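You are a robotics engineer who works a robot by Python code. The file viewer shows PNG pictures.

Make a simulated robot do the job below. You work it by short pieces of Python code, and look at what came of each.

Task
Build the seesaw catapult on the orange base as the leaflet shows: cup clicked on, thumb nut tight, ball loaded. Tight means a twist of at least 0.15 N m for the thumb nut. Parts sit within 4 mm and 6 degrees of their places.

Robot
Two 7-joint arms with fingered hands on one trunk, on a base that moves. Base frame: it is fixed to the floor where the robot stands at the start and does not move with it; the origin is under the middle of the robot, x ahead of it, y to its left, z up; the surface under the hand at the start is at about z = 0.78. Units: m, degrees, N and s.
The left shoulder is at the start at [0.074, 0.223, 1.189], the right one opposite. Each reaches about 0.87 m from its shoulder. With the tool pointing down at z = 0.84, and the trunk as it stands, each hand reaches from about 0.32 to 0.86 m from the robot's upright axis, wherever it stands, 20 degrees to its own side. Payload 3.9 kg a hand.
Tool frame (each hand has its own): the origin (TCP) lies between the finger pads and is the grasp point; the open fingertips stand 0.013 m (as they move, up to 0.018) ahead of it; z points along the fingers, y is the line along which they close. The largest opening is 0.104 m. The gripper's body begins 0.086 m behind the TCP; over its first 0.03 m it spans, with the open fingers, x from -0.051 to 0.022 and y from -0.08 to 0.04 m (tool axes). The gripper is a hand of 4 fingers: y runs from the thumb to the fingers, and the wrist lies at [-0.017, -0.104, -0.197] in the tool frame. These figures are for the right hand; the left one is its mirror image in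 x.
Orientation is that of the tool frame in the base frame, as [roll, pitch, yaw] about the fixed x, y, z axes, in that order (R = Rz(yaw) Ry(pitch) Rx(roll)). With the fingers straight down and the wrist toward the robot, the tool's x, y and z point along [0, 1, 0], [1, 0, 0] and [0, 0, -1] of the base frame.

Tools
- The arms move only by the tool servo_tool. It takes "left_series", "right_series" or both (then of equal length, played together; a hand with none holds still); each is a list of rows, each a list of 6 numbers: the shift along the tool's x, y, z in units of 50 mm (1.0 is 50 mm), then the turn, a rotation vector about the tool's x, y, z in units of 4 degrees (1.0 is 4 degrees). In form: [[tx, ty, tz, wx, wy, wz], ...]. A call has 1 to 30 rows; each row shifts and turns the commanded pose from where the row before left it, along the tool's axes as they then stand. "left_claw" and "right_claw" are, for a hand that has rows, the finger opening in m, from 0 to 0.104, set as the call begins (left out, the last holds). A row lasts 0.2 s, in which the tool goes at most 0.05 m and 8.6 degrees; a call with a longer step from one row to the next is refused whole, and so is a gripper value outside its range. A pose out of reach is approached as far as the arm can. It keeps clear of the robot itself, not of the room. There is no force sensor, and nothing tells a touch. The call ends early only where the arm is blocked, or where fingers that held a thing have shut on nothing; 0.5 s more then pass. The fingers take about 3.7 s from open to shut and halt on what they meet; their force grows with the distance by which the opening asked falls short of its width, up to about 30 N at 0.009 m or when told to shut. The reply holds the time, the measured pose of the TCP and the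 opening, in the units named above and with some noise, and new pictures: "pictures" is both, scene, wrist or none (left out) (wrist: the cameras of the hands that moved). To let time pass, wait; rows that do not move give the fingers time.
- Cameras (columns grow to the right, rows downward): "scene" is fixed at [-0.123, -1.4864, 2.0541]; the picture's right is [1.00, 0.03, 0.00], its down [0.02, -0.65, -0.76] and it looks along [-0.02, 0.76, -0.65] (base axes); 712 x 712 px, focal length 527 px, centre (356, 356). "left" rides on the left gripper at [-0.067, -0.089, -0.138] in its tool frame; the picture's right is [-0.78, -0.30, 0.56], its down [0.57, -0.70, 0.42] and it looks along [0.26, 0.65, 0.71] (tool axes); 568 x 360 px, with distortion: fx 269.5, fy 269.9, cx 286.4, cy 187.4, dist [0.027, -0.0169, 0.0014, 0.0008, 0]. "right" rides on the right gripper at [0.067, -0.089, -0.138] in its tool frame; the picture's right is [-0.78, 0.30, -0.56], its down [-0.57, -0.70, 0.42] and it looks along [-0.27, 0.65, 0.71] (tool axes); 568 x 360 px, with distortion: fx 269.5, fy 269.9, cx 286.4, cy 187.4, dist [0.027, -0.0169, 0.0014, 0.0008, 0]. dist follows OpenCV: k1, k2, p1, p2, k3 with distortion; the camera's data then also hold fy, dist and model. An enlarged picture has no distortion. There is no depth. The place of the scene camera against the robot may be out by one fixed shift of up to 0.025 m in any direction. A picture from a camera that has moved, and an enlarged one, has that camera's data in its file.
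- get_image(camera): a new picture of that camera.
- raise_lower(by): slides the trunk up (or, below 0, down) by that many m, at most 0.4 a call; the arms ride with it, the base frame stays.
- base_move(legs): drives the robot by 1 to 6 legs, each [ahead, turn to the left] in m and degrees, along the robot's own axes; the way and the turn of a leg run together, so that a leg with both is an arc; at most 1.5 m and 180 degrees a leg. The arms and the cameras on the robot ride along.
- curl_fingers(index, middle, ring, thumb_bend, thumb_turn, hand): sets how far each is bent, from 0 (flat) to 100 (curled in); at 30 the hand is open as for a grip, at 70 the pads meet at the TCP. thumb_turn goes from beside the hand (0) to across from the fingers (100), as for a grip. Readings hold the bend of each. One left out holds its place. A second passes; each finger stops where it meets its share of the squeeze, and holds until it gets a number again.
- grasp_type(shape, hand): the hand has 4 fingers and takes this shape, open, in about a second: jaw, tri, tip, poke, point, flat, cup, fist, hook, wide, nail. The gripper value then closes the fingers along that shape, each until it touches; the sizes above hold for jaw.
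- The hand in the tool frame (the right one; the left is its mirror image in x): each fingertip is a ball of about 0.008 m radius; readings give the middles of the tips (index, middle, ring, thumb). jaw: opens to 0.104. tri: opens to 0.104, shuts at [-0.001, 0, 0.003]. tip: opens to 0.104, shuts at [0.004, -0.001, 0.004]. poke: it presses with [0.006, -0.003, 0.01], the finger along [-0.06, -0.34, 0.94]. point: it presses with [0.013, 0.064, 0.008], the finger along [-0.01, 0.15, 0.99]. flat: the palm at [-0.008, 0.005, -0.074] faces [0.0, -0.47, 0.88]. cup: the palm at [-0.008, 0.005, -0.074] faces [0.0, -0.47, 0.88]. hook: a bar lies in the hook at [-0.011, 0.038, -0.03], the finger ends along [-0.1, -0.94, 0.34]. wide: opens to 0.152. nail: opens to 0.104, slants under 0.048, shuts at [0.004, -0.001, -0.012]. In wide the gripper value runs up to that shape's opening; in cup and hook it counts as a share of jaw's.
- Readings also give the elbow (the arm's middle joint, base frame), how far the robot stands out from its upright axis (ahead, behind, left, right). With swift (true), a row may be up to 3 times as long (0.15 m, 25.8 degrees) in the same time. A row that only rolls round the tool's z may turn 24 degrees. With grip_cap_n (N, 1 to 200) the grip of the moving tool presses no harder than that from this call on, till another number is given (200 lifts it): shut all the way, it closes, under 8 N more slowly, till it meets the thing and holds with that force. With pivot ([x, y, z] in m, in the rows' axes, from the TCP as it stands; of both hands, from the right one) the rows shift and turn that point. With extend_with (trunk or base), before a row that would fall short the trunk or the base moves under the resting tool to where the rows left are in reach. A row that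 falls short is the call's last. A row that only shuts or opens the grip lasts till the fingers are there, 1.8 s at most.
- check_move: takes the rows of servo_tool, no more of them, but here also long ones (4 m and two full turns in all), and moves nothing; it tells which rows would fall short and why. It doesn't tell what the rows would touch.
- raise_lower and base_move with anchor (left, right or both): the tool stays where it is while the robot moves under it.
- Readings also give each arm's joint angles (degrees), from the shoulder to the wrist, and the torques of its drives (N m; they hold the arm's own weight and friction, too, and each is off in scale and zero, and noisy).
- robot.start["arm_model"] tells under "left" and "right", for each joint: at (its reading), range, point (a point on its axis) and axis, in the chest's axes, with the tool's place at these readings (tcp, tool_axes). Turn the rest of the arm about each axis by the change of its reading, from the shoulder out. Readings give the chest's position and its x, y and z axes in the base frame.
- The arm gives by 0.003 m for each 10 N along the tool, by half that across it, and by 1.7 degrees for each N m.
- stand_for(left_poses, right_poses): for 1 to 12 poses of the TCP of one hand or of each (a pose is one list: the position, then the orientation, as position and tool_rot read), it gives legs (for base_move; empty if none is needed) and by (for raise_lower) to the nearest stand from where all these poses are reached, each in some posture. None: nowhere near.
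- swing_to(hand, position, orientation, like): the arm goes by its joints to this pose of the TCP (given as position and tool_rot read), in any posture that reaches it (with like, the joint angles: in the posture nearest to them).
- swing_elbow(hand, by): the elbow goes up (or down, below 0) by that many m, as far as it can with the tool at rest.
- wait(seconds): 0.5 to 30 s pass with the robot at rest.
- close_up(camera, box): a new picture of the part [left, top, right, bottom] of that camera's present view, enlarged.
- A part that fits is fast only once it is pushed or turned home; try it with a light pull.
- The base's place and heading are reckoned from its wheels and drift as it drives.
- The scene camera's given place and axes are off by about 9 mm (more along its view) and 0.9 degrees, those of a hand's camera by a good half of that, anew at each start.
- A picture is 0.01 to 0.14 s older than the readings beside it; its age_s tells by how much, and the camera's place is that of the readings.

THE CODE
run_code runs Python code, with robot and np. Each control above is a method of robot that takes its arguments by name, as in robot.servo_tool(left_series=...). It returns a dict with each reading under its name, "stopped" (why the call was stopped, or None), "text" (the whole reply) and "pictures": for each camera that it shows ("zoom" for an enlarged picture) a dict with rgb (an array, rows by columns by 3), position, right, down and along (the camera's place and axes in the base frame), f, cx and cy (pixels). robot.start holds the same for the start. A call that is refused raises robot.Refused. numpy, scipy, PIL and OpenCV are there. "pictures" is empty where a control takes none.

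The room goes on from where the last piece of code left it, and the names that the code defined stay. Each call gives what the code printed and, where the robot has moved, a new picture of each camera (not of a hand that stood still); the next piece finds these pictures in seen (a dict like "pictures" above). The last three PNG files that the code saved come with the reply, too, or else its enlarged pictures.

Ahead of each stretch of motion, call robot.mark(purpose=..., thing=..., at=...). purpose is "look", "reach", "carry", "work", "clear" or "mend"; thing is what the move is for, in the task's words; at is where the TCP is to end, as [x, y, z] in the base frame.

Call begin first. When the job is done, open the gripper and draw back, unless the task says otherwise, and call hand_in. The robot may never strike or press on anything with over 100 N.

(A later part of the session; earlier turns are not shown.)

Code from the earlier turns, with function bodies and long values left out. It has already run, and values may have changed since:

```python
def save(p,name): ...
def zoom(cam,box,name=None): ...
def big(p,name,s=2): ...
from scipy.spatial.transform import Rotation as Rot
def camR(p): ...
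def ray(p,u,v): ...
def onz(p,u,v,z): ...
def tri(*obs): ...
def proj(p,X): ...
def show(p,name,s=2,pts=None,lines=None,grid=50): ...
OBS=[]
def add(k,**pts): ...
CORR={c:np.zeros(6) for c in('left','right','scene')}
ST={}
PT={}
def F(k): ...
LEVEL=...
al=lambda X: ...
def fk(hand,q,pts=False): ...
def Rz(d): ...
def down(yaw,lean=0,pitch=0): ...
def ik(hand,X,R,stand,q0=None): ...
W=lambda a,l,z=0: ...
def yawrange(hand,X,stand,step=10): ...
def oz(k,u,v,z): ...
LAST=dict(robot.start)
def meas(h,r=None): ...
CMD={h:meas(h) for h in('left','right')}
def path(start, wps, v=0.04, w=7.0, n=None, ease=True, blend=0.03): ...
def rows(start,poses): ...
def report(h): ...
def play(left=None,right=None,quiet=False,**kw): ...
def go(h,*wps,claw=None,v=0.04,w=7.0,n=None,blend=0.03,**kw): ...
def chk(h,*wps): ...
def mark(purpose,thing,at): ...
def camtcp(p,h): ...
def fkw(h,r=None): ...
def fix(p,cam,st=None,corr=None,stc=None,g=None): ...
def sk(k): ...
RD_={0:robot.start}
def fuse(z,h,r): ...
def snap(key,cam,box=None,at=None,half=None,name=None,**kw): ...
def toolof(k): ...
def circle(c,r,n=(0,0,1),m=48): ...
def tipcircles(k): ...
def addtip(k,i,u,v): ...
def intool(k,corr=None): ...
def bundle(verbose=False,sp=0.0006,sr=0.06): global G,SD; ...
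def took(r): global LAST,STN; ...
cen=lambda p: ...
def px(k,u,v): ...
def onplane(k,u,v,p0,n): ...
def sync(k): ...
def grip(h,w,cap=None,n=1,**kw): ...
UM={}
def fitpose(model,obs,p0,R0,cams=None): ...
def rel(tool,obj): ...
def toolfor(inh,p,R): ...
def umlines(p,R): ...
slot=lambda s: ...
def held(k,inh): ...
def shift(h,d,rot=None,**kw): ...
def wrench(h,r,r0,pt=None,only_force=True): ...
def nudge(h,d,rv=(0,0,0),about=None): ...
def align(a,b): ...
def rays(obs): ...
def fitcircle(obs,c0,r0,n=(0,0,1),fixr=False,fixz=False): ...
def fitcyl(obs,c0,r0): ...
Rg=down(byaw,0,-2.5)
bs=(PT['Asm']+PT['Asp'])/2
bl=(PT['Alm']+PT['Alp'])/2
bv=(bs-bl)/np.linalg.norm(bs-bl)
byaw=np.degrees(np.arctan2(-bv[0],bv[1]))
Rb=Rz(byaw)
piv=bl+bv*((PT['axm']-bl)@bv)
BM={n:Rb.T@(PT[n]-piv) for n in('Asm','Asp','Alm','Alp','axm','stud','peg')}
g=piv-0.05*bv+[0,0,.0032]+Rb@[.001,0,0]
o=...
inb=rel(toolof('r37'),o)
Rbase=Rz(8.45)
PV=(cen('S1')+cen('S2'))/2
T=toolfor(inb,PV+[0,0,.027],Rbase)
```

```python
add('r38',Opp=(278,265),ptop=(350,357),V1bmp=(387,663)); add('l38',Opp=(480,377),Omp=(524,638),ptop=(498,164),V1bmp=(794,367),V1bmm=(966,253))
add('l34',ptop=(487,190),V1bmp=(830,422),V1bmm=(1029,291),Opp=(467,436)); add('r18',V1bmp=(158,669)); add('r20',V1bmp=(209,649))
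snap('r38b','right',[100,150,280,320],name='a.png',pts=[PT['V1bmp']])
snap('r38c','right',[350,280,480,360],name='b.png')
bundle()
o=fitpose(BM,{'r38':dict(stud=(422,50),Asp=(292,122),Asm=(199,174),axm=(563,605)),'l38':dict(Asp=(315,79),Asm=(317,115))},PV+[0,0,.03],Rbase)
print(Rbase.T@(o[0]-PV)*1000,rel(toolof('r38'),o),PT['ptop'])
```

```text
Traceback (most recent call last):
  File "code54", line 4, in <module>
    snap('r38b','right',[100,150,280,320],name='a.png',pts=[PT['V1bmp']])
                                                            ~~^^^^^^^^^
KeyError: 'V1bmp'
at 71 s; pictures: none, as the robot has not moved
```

```python
bundle()
snap('r38b','right',[100,150,280,320],name='a.png',pts=[PT['V1bmp']])
snap('r38c','right',[350,280,480,360],name='b.png')
o=fitpose(BM,{'r38':dict(stud=(422,50),Asp=(292,122),Asm=(199,174),axm=(563,605)),'l38':dict(Asp=(315,79),Asm=(317,115))},PV+[0,0,.03],Rbase)
print(Rbase.T@(o[0]-PV)*1000,rel(toolof('r38'),o),PT['ptop'])
```

```text
left mm [-5.7  0.8  0.5] deg [-0.51  0.31  0.39] sd [0.4 0.4 0.7] [0.07 0.07 0.06]
right mm [ 4.2 -0.3  7.4] deg [ 0.29 -0.47  0.77] sd [0.4 0.4 0.7] [0.06 0.06 0.05]
scene mm [ 0.4 11.7  1.8] deg [-0.12 -0.06  0.47] sd [3.  2.5 2. ] [0.05 0.07 0.06]
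G [-1.723  -0.0547] -0.3186591892772215 cost 206.5 453
l1a rms 1.9 max 4.4 peg
r17b rms 2.0 max 3.8 H1bmm
r28 rms 2.9 max 4.8 H3bmm
r38 rms 14.1 max 24.0 Opp
s2 rms 1.5 max 4.3 Asp
('right', 34) [-0.21  0.25  0.09] [0.04 0.01 0.05]
('right', 37) [0.15 0.15 0.11] [ 0.    0.01 -0.01]
('right', 38) [ 1.1  -0.43  0.09] [0.   0.06 0.1 ]
fit [0.4625 0.5567 0.9175] rpy [0.36 1.15 6.5 ] res [-0.5  1.1 -1.6  2.9 -1.7  1.1 -2.8 -5.1  3.  -4.1  0.6 -3.7]
[ 4.4727  0.0269 24.7862] (array([0.0487, 0.0005, 0.0054]), array([[-0.0243,  0.9995,  0.019 ],
       [ 0.9979,  0.0231,  0.0601],
       [ 0.0596,  0.0204, -0.998 ]])) [0.4517 0.6183 0.8854]
at 71 s; pictures: a.png, b.png
```

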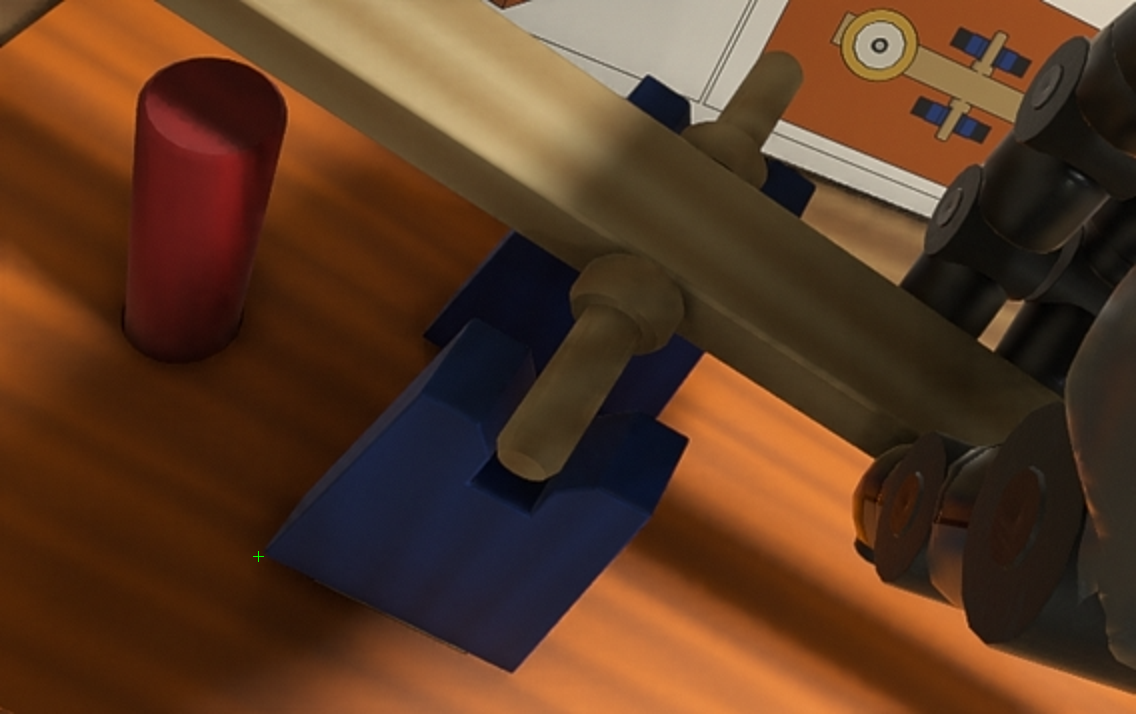

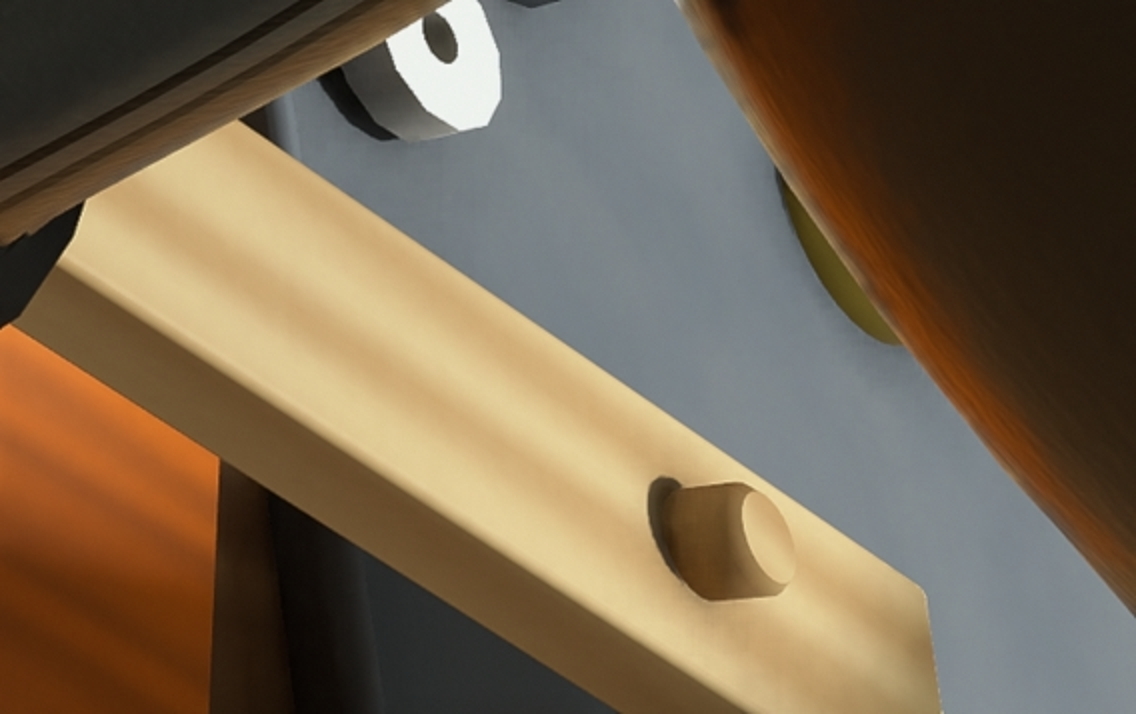

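```python
OBS[:]=[o for o in OBS if not(o[1]=='r38' and o[0] in('Opp','V1bmp'))]
add('r38b',V1bmp=(263,554),V1bmm=(513,673)); add('r38c',nut=(441,38)); bundle()
o=fitpose(BM,{'r38':dict(stud=(422,50),Asp=(292,122),Asm=(199,174)),'r38b':dict(axm=(522,467)),'r38c':dict(peg=(769,538),Alp=(922,587)),'l38':dict(Asp=(315,79),Asm=(317,115))},PV+[0,0,.03],Rbase)
PV=(cen('S1')+cen('S2'))/2; PV[2]=0.8927
print(Rbase.T@(o[0]-PV)*1000,rel(toolof('r38'),o),PT['ptop'],PT['hole'])
for uv in[(472,317),(421,395),(647,518),(689,438),(648,74),(815,184)]: print(Rbase.T@(oz('r38b',*uv,.9087)-PV)*1000)
```

```text
left mm [ -9.2  -0.4 -20.4] deg [-1.    0.18 -0.03] sd [0.8 0.6 2.4] [0.08 0.08 0.07]
right mm [  7.2   2.2 -17.4] deg [ 0.44 -0.62  0.56] sd [0.9 0.5 2.4] [0.07 0.07 0.06]
scene mm [ -4.4  -2.3 -12.4] deg [-0.15 -0.35  0.47] sd [3.6 2.9 3. ] [0.05 0.08 0.07]
G [-5.2591 -2.4594] -0.6331538916832544 cost 3382.6 455
l1a rms 2.0 max 5.1 U2mp
l34 rms 14.7 max 23.4 ptop
l38 rms 13.5 max 28.9 V1bmm
l8 rms 1.8 max 3.6 hole
r17b rms 2.1 max 4.2 H1bmm
r28 rms 2.8 max 4.7 H3bmm
r38 rms 24.0 max 24.0 ptop
r38b rms 637.6 max 901.4 V1bmm
r38c rms 16.2 max 16.2 nut
s2 rms 1.5 max 4.2 Asp
('right', 34) [ 0.13 -0.98  0.14] [0.02 0.03 0.11]
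('right', 37) [ 0.39 -0.93  0.31] [0.03 0.02 0.02]
('right', 38) [ 2.13  2.38 -2.71] [-0.    0.01  0.04]
fit [0.4411 0.554  0.9374] rpy [ 0.86 -0.4   6.93] res [ 1.9  3.2  1.6 -0.7  1.1  0.1  5.3  0.9 -2.7 -0.9  2.6  1.5 -7.6  3.7 -9.2  8.3]
[ 0.9748  2.3817 44.6933] (array([ 0.0511, -0.0167, -0.0141]), array([[-0.0171,  0.9998,  0.0107],
       [ 0.9993,  0.0167,  0.0321],
       [ 0.0319,  0.0112, -0.9994]])) [0.4299 0.6113 0.9079] [0.431  0.6125 0.8282]
[-11.3356  19.2173  16.    ]
[-24.6193  18.6351  16.    ]
[-24.6177 -16.9266  16.    ]
[-10.9962 -17.06    16.    ]
[43.8341 19.1961 16.    ]
[ 43.6204 -16.3814  16.    ]
at 71 s; pictures: none, as the robot has not moved
```

```python
CORR['left']=np.r_[np.array([-5.5,.7,.3])/1000,np.radians([-.5,.28,.4])]; CORR['right']=np.r_[np.array([4.1,-.2,7.1])/1000,np.radians([.28,-.46,.76])]; CORR['scene']=np.r_[np.array([-1.2,11.1,2])/1000,np.radians([-.13,-.03,.48])]
G=np.array([-.0019,.0001,np.radians(-.336)]); ST.clear(); PT.clear()
bundle()
PV=(cen('S1')+cen('S2'))/2; PV[2]=0.8927
o=fitpose(BM,{'r38':dict(stud=(422,50),Asp=(292,122),Asm=(199,174)),'r38b':dict(axm=(522,467)),'r38c':dict(peg=(769,538),Alp=(922,587)),'l38':dict(Asp=(315,79),Asm=(317,115))},PV+[0,0,.03],Rbase)
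print(Rbase.T@(o[0]-PV)*1000,rel(toolof('r38'),o),PT['ptop'],PT['hole'])
for uv in[(472,317),(421,395),(647,518),(689,438),(648,74),(815,184)]: print(Rbase.T@(oz('r38b',*uv,.9087)-PV)*1000)
```

```text
left mm [-5.7  0.8  0.4] deg [-0.49  0.31  0.39] sd [0.4 0.4 0.7] [0.07 0.07 0.06]
right mm [ 4.2 -0.3  7.4] deg [ 0.28 -0.47  0.76] sd [0.4 0.4 0.7] [0.06 0.06 0.05]
scene mm [-0.4 11.4  1.9] deg [-0.12 -0.05  0.48] sd [2.9 2.5 2. ] [0.05 0.07 0.06]
G [-1.7219  0.0162] -0.3252053939440638 cost 139.9 455
l1a rms 1.9 max 4.4 peg
r17b rms 2.0 max 3.9 H1bmm
r28 rms 2.9 max 4.8 H3bmm
s2 rms 1.5 max 4.3 Asp
('right', 34) [-0.19  0.23  0.05] [0.03 0.01 0.06]
('right', 37) [0.17 0.12 0.1 ] [ 0.    0.01 -0.  ]
('right', 38) [0.14 0.09 0.61] [0.   0.01 0.01]
fit [0.4617 0.5565 0.9171] rpy [0.68 0.38 6.63] res [-0.1  0.7 -1.5 -0.2 -2.3 -0.6  1.3 -0.7 -3.  -2.1  2.6  2.1  2.8 -2.3  1.3 -1. ]
[ 3.4357 -0.0244 24.4377] (array([0.0483, 0.    , 0.0045]), array([[-0.023 ,  0.9996,  0.0132],
       [ 0.9987,  0.0224,  0.0457],
       [ 0.0454,  0.0143, -0.9989]])) [0.4501 0.6177 0.8862] [0.449  0.6173 0.809 ]
[-17.9203  15.7086  16.    ]
[-29.5858  15.253   16.    ]
[-29.7291 -15.97    16.    ]
[-17.769  -16.1445  16.    ]
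[30.5217 15.4594 16.    ]
[ 30.1936 -15.7784  16.    ]
at 71 s; pictures: none, as the robot has not moved
```

```python
tl=toolof('r38'); ab=o[0]-tl[0]
q,R=nudge('right',Rbase@[-3.1,-.1,0],(0,-.35,1.8),ab)
mark('carry','wooden arm into the forks',q-[0,0,.025])
play(right=[(q,R),(q-[0,0,.001],R),(q-[0,0,.004],R),(q-[0,0,.007],R)])
snap('r39','right',[10,50,330,300],name='a.png',pts=[PT['V1bmp'],PT['ptop']])
snap('r39b','right',[100,150,280,320],name='b.png',pts=[PT['V1bmp'],PT['V1bmm']])
snap('r39c','right',[350,280,480,360],name='c.png')
```

```text
[39] t=72.2 right p=[0.4654 0.5064 0.9144] err_mm=[ 1.  -1.7 -2.4] err_deg=[ 0.01 -0.19 -0.34] open=0.0117 stop=None
    q=[72.0, 22.4, -78.0, 89.8, 39.3, -101.7, 119.0] tau=[18.08, 2.47, 8.5, 0.92, -1.38, -0.14, -0.02]
at 72 s; pictures: scene, right, a.png, b.png, c.png
```

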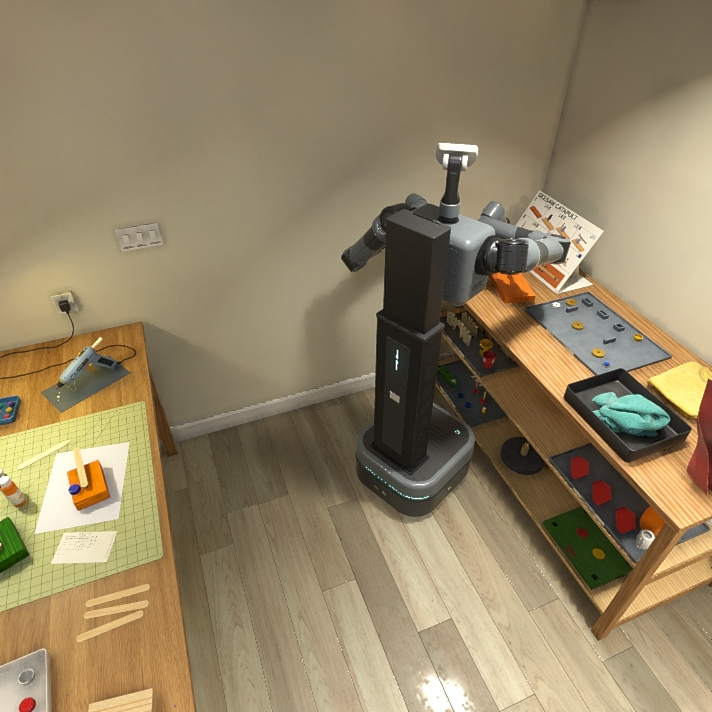

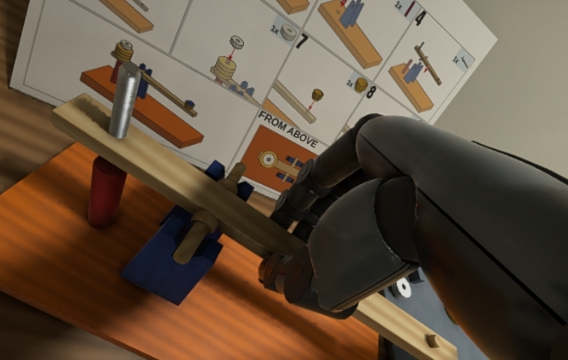

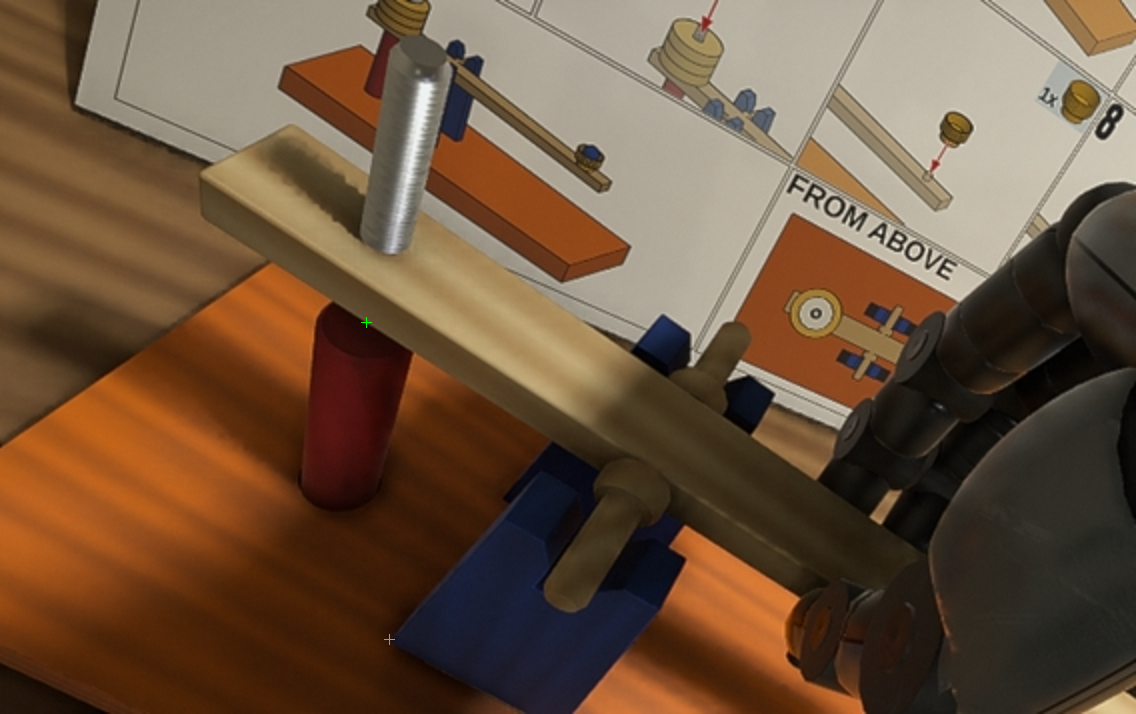

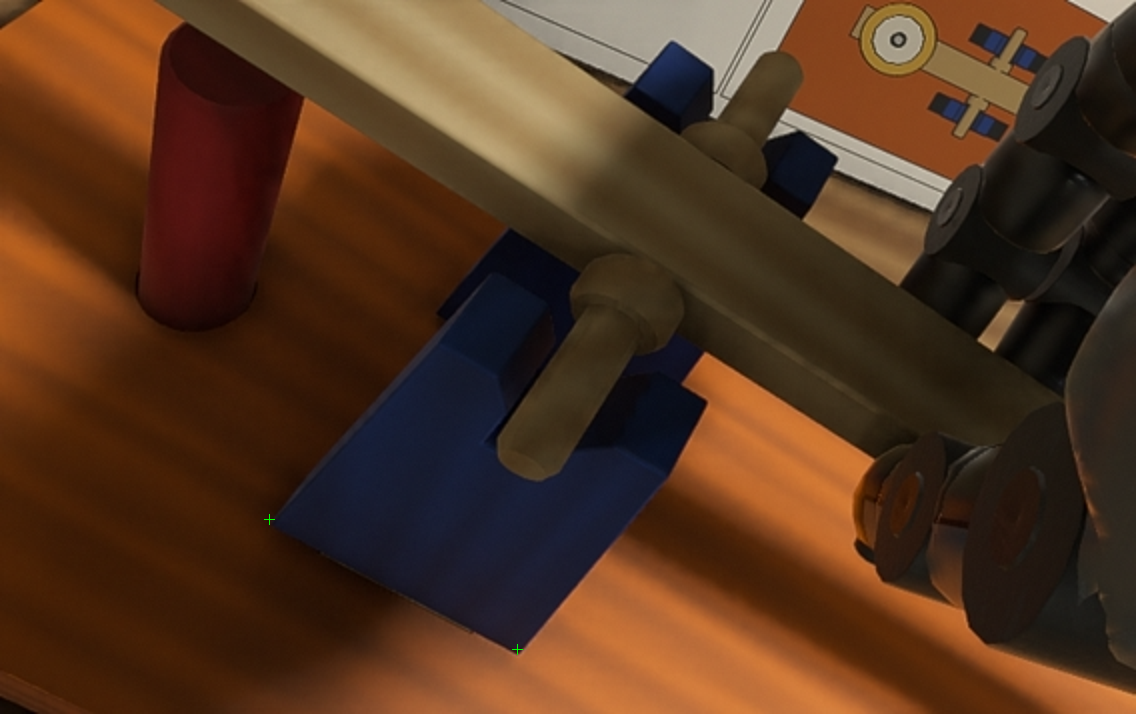

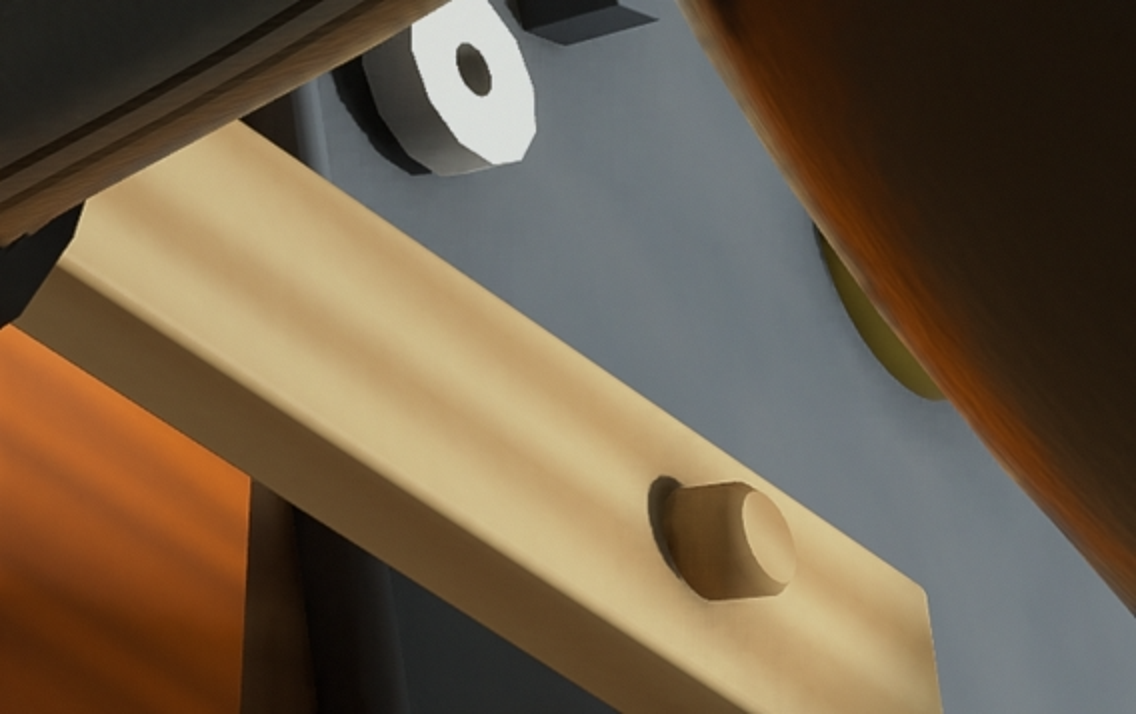

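```python
add('r38b',V1tpp=(472,317),V1tmp=(421,395),V1tpm=(689,438),V2tpp=(648,74),V2tpm=(815,184))
add('r39b',V1tpp=(493,271),V1tmp=(443,344),V1tpm=(707,402),V2tpp=(671,40),V2tpm=(838,157),V1bmp=(273,521),V1bmm=(521,654)); add('r39c',nut=(474,69))
for n,s,c in(('V1tpp','S1','tpp'),('V1tmp','S1','tmp'),('V1tpm','S1','tpm'),('V2tpp','S2','tpp'),('V2tpm','S2','tpm')): PT[n]=cen(s)+Rbase@UM[c]
add('r18',V1tpp=(497,510),V1tmp=(448,621),V1tpm=(737,646)); LEVEL.append(['V1tpp','V1tmp','V1tpm','V2tpp','V2tpm'])
bundle(); PV=(cen('S1')+cen('S2'))/2; PV[2]=0.8927
o=fitpose(BM,{'r38':dict(stud=(422,50),Asp=(292,122),Asm=(199,174)),'r38b':dict(axm=(522,467)),'r38c':dict(peg=(769,538),Alp=(922,587)),'l38':dict(Asp=(315,79),Asm=(317,115))},PV+[0,0,.03],Rbase)
inb=rel(toolof('r38'),o); o=held('r39',inb); print(Rbase.T@(o[0]-PV)*1000,Rot.from_matrix(o[1]).as_euler('xyz',degrees=True))
for n in LEVEL[-1]: print(n,Rbase.T@(PT[n]-PV)*1000)
```

```text
left mm [-5.6  0.8  0.4] deg [-0.5   0.31  0.39] sd [0.4 0.4 0.7] [0.07 0.07 0.06]
right mm [ 4.1 -0.3  7.4] deg [ 0.29 -0.47  0.76] sd [0.4 0.4 0.7] [0.06 0.06 0.05]
scene mm [-0.4 11.4  2. ] deg [-0.12 -0.04  0.48] sd [2.9 2.5 2. ] [0.05 0.07 0.06]
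G [-1.7036  0.0484] -0.3270692832273801 cost 146.8 477
l1a rms 1.9 max 4.4 peg
r17b rms 2.0 max 3.9 H1bmm
r28 rms 2.9 max 4.8 H3bmm
s2 rms 1.5 max 4.3 Asp
('right', 37) [0.18 0.12 0.11] [ 0.    0.01 -0.  ]
('right', 38) [0.08 0.35 0.72] [0.01 0.02 0.  ]
('right', 39) [-0.1  -0.61 -0.3 ] [ 0.   -0.03  0.  ]
fit [0.4616 0.5564 0.917 ] rpy [0.72 0.24 6.66] res [-0.1  0.5 -1.5 -0.8 -2.4 -1.   1.7 -0.5 -2.9 -1.8  2.5  2.   3.1 -2.   1.8 -0.6]
[-0.4862 -0.6631 19.0996] [ 0.6933 -0.2503  8.1928]
V1tpp [-18.2173  15.5579  16.0246]
V1tmp [-29.6671  15.1343  15.9422]
V1tpm [-17.9929 -16.1866  15.8998]
V2tpp [30.2483 15.529  15.9551]
V2tpm [ 29.9254 -15.8997  15.9495]
at 72 s; pictures: none, as the robot has not moved
```

```python
shift('right',Rbase@[.5,.4,-19.8],n=5); print(wrench('right',LAST,RD_[39]))
snap('r40','right',[10,50,330,300],name='a.png',pts=[PT['V1bmp'],PT['V1tmp']]+[PV+Rbase@b for b in BM.values()])
snap('l40','left',at=PT['hole']+[0,0,.045],half=80,name='b.png',pts=[PT['V1bmp'],PT['V1tmp']]+[PV+Rbase@b for b in BM.values()])
```

```text
[40] t=73.5 right p=[0.4656 0.5089 0.8947] err_mm=[ 0.7  0.3 -2.3] err_deg=[ 0.01 -0.19 -0.34] open=0.0116 stop=None
    q=[70.7, 21.4, -79.3, 87.9, 37.9, -99.9, 119.4] tau=[17.1, 2.13, 8.1, 1.13, -1.21, -0.11, -0.04]
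[0.35 0.25 0.85]
at 74 s; pictures: scene, right, a.png, b.png
```

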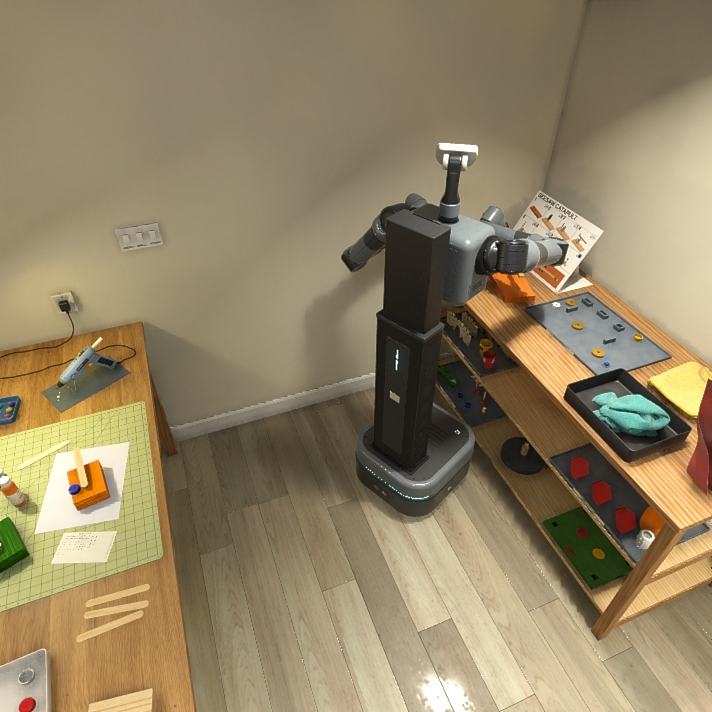

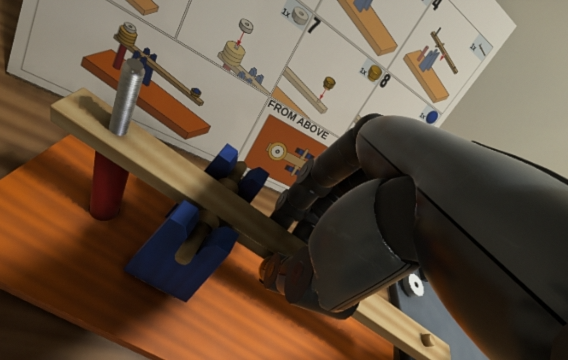

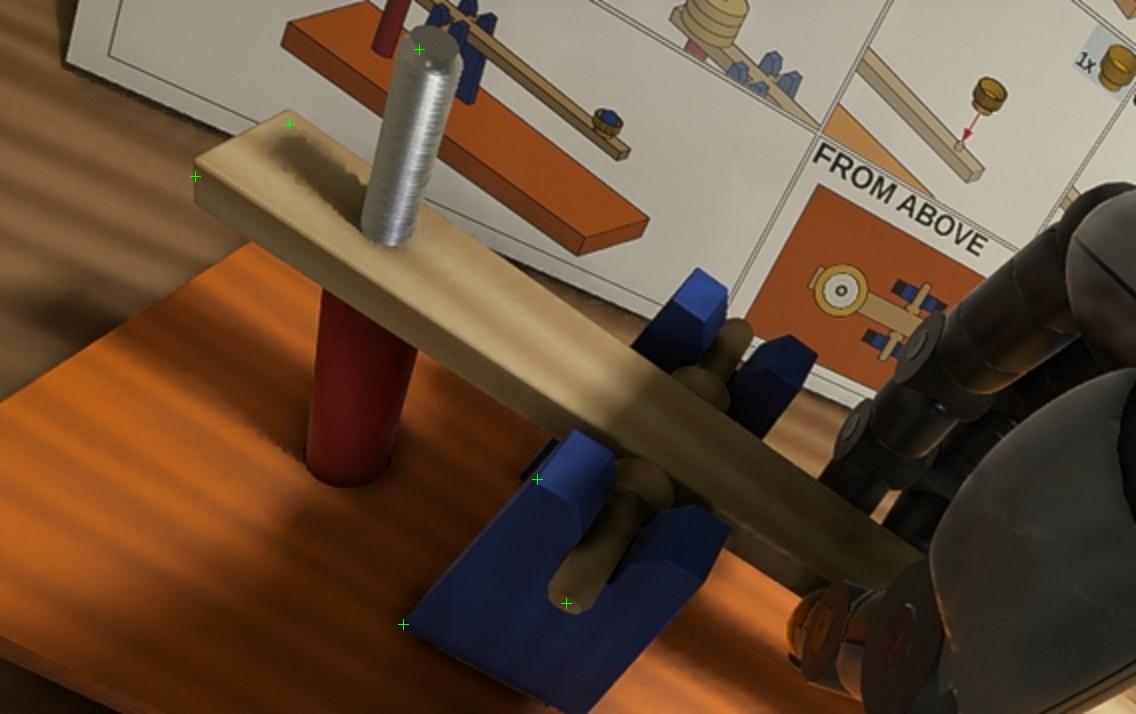

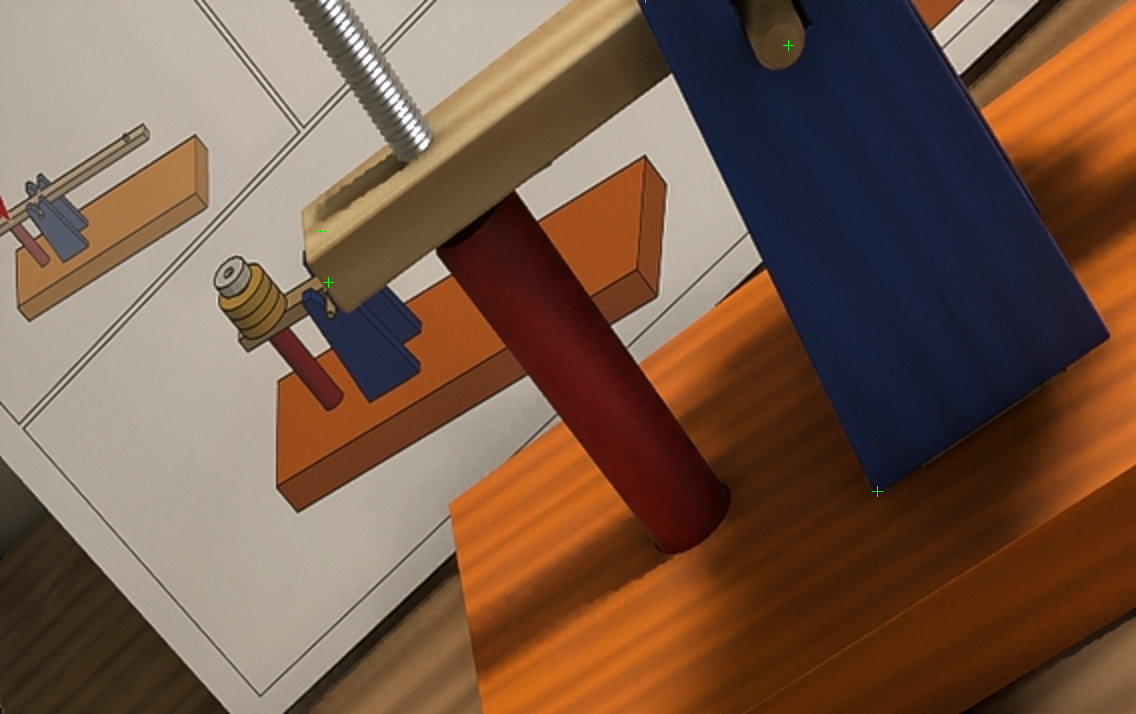

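```python
def arc(h,center_rel,axis,deg,n,lift=None):
    p,R=CMD[h]; c=p+center_rel; sp=np.ones(n)
    if n>2: sp[0]=.5; sp[-1]=.35
    out=[]
    for s in np.cumsum(sp)/sp.sum():
        Q=Rot.from_rotvec(np.array(axis)*np.radians(deg*s)).as_matrix(); out.append((c-Q@center_rel+(0 if lift is None else np.array(lift)*s),Q@R))
    return out
add('r40',V1bmp=(405,624),V1tmp=(538,478),V1tpp=(574,429),V2tpp=(696,266),V2tpm=(818,357),V1tpm=(731,527)); bundle()
tl=toolof('r40'); ps=arc('right',PV-tl[0],Rbase[:,0],19.5,8)
print(robot.check_move(right_series=rows(CMD['right'],ps))['text'])
mark('carry','wooden arm, long end down on the base',ps[-1][0])
play(right=ps); print(wrench('right',LAST,RD_[39]))
Rtilt=Rbase@Rot.from_euler('x',21.9,degrees=True).as_matrix()
snap('r41','right',name='a.png',pts=[PT['V1bmp'],PT['V1tmp']]+[PV+Rtilt@b for b in BM.values()])
snap('s41','scene',at=PV+Rtilt@BM['peg'],half=25,name='b.png',pts=[PV+Rtilt@b for b in BM.values()])
```

```text
left mm [-5.6  0.8  0.3] deg [-0.49  0.3   0.39] sd [0.4 0.4 0.7] [0.07 0.07 0.06]
right mm [ 4.1 -0.3  7.3] deg [ 0.29 -0.46  0.76] sd [0.4 0.4 0.7] [0.06 0.06 0.05]
scene mm [-0.7 11.4  2.1] deg [-0.12 -0.04  0.48] sd [2.9 2.5 2. ] [0.05 0.07 0.06]
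G [-1.7484  0.0888] -0.330101020275298 cost 153.8 489
l1a rms 1.9 max 4.4 peg
r17b rms 2.0 max 3.9 H1bmm
r28 rms 2.9 max 4.8 H3bmm
s2 rms 1.5 max 4.3 Asp
('right', 38) [-0.01  0.38  0.85] [ 0.01  0.03 -0.  ]
('right', 39) [-0.18 -0.59 -0.16] [-0.   -0.03 -0.  ]
('right', 40) [ 0.35 -0.1  -0.57] [ 0.   -0.01  0.  ]
every row is in reach
right fingertips at the last pose, as now bent (base frame): [[0.477, 0.522, 0.879], [0.48, 0.504, 0.872], [0.467, 0.46, 0.928], [0.449, 0.509, 0.876]]
[41] t=75.4 right p=[0.4652 0.5104 0.879 ] err_mm=[ 0.6  0.1 -1.8] err_deg=[-0.2  -0.13 -0.27] open=0.0116 stop=None
    q=[62.9, 29.5, -81.3, 98.6, 22.5, -88.0, 134.1] tau=[15.25, 1.98, 7.53, 1.93, -1.08, 0.1, -0.07]
[1.71 0.52 1.3 ]
at 75 s; pictures: scene, right, a.png, b.png
```

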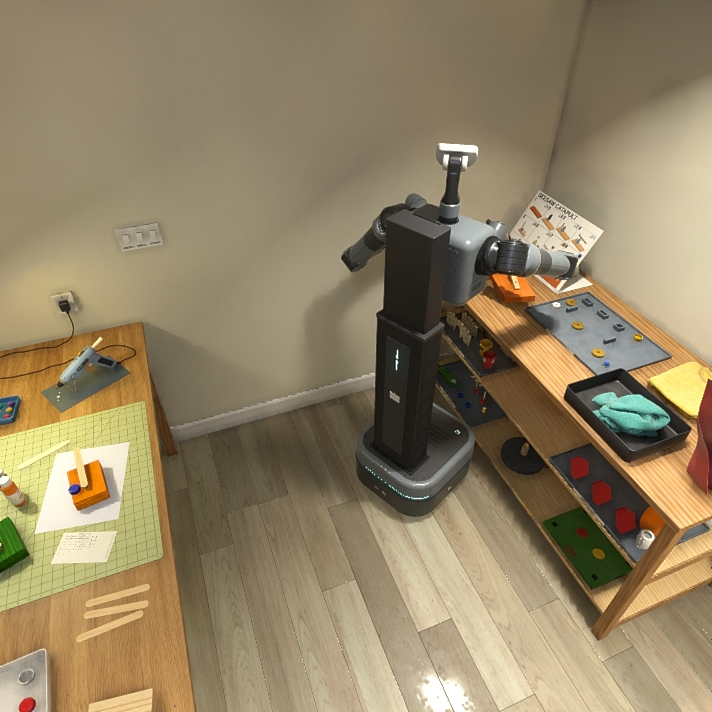

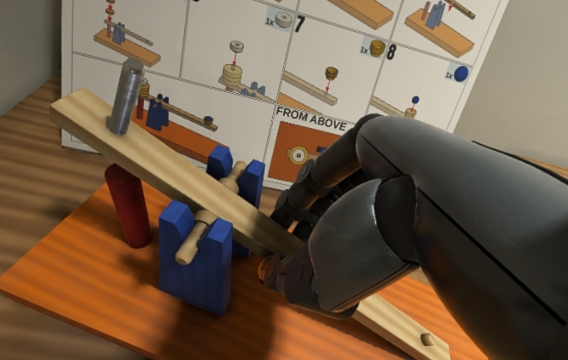

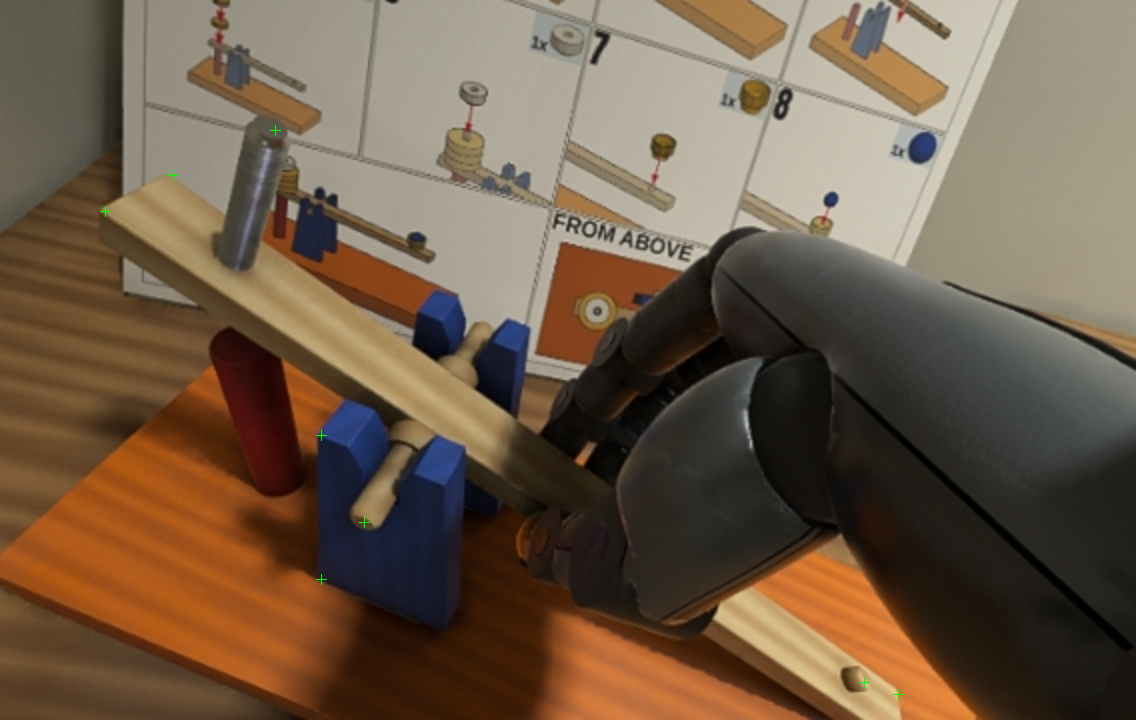

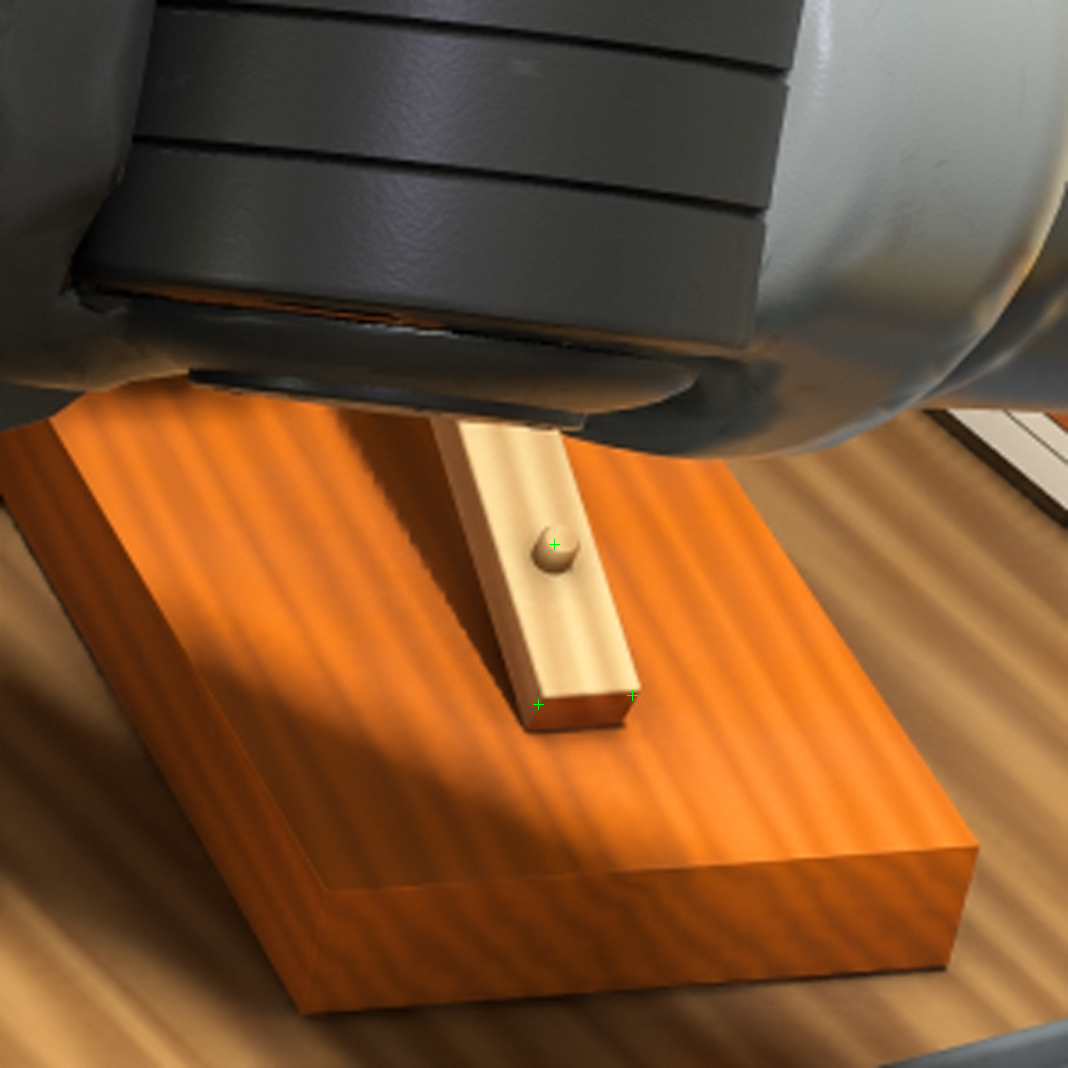

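```python
p,R=CMD['right']; mark('clear','wooden arm',p-R[:,2]*.05)
grip('right',0.036)
snap('r42','right',[10,40,330,330],name='a.png',pts=[PT['V1bmp'],PT['V1tmp']]+[PV+Rtilt@b for b in BM.values()])
snap('s42','scene',at=PV+Rtilt@BM['peg'],half=25,name='b.png',pts=[PV+Rtilt@b for b in BM.values()])
sync('r42'); p,R=CMD['right']
Rd=down(26); g=PT['dB']+Rd@[0,.001,0]; g[2]=.7965
mark('reach','first brass disc',g)
go('right',(p-R[:,2]*.055,R),(W(.66,.05,.90),down(20,-8)),(g+[0,0,.07],Rd),(g+[0,0,.022],Rd),claw=0.058)
snap('r43','right',at=PT['dB'],half=120,name='c.png',pts=[PT[n] for n in('dB','H1bmm','H2bmp','H2bmm','B1tmm','B1tmp')])
print(toolof('r43')[0]-CMD['right'][0],LAST['right_fingertips'])
```

```text
[42] t=76.8 right p=[0.4658 0.5126 0.8778] err_mm=[ 1.2  2.3 -3. ] err_deg=[-0.48 -0.27 -0.3 ] open=0.0367 stop=None
    q=[62.9, 29.5, -81.4, 98.5, 22.6, -88.0, 134.1] tau=[16.52, 1.71, 8.31, 2.15, -1.23, -0.03, -0.02]
    tips [[0.0089, 0.0266, 0.0045], [-0.0113, 0.0258, 0.0039], [-0.0301, -0.0073, -0.0551], [-0.0001, -0.027, 0.0033]]
[43] t=80.3 right p=[0.6837 0.1537 0.8173] err_mm=[-0.5 -0.3 -1.2] err_deg=[ 0.45  0.22 -0.1 ] open=0.0552 stop=None
    q=[36.7, 95.3, -80.5, 124.5, 16.9, -46.5, 104.5] tau=[8.84, 8.95, 6.67, 0.64, -0.78, -0.09, -0.01]
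[-0.0004  0.0001 -0.0012] [[0.0105, 0.0362, 0.0042], [-0.0115, 0.0358, 0.004], [-0.0291, -0.0073, -0.0537], [0.0, -0.0382, 0.0033]]
at 80 s; pictures: scene, right, a.png, b.png, c.png
```

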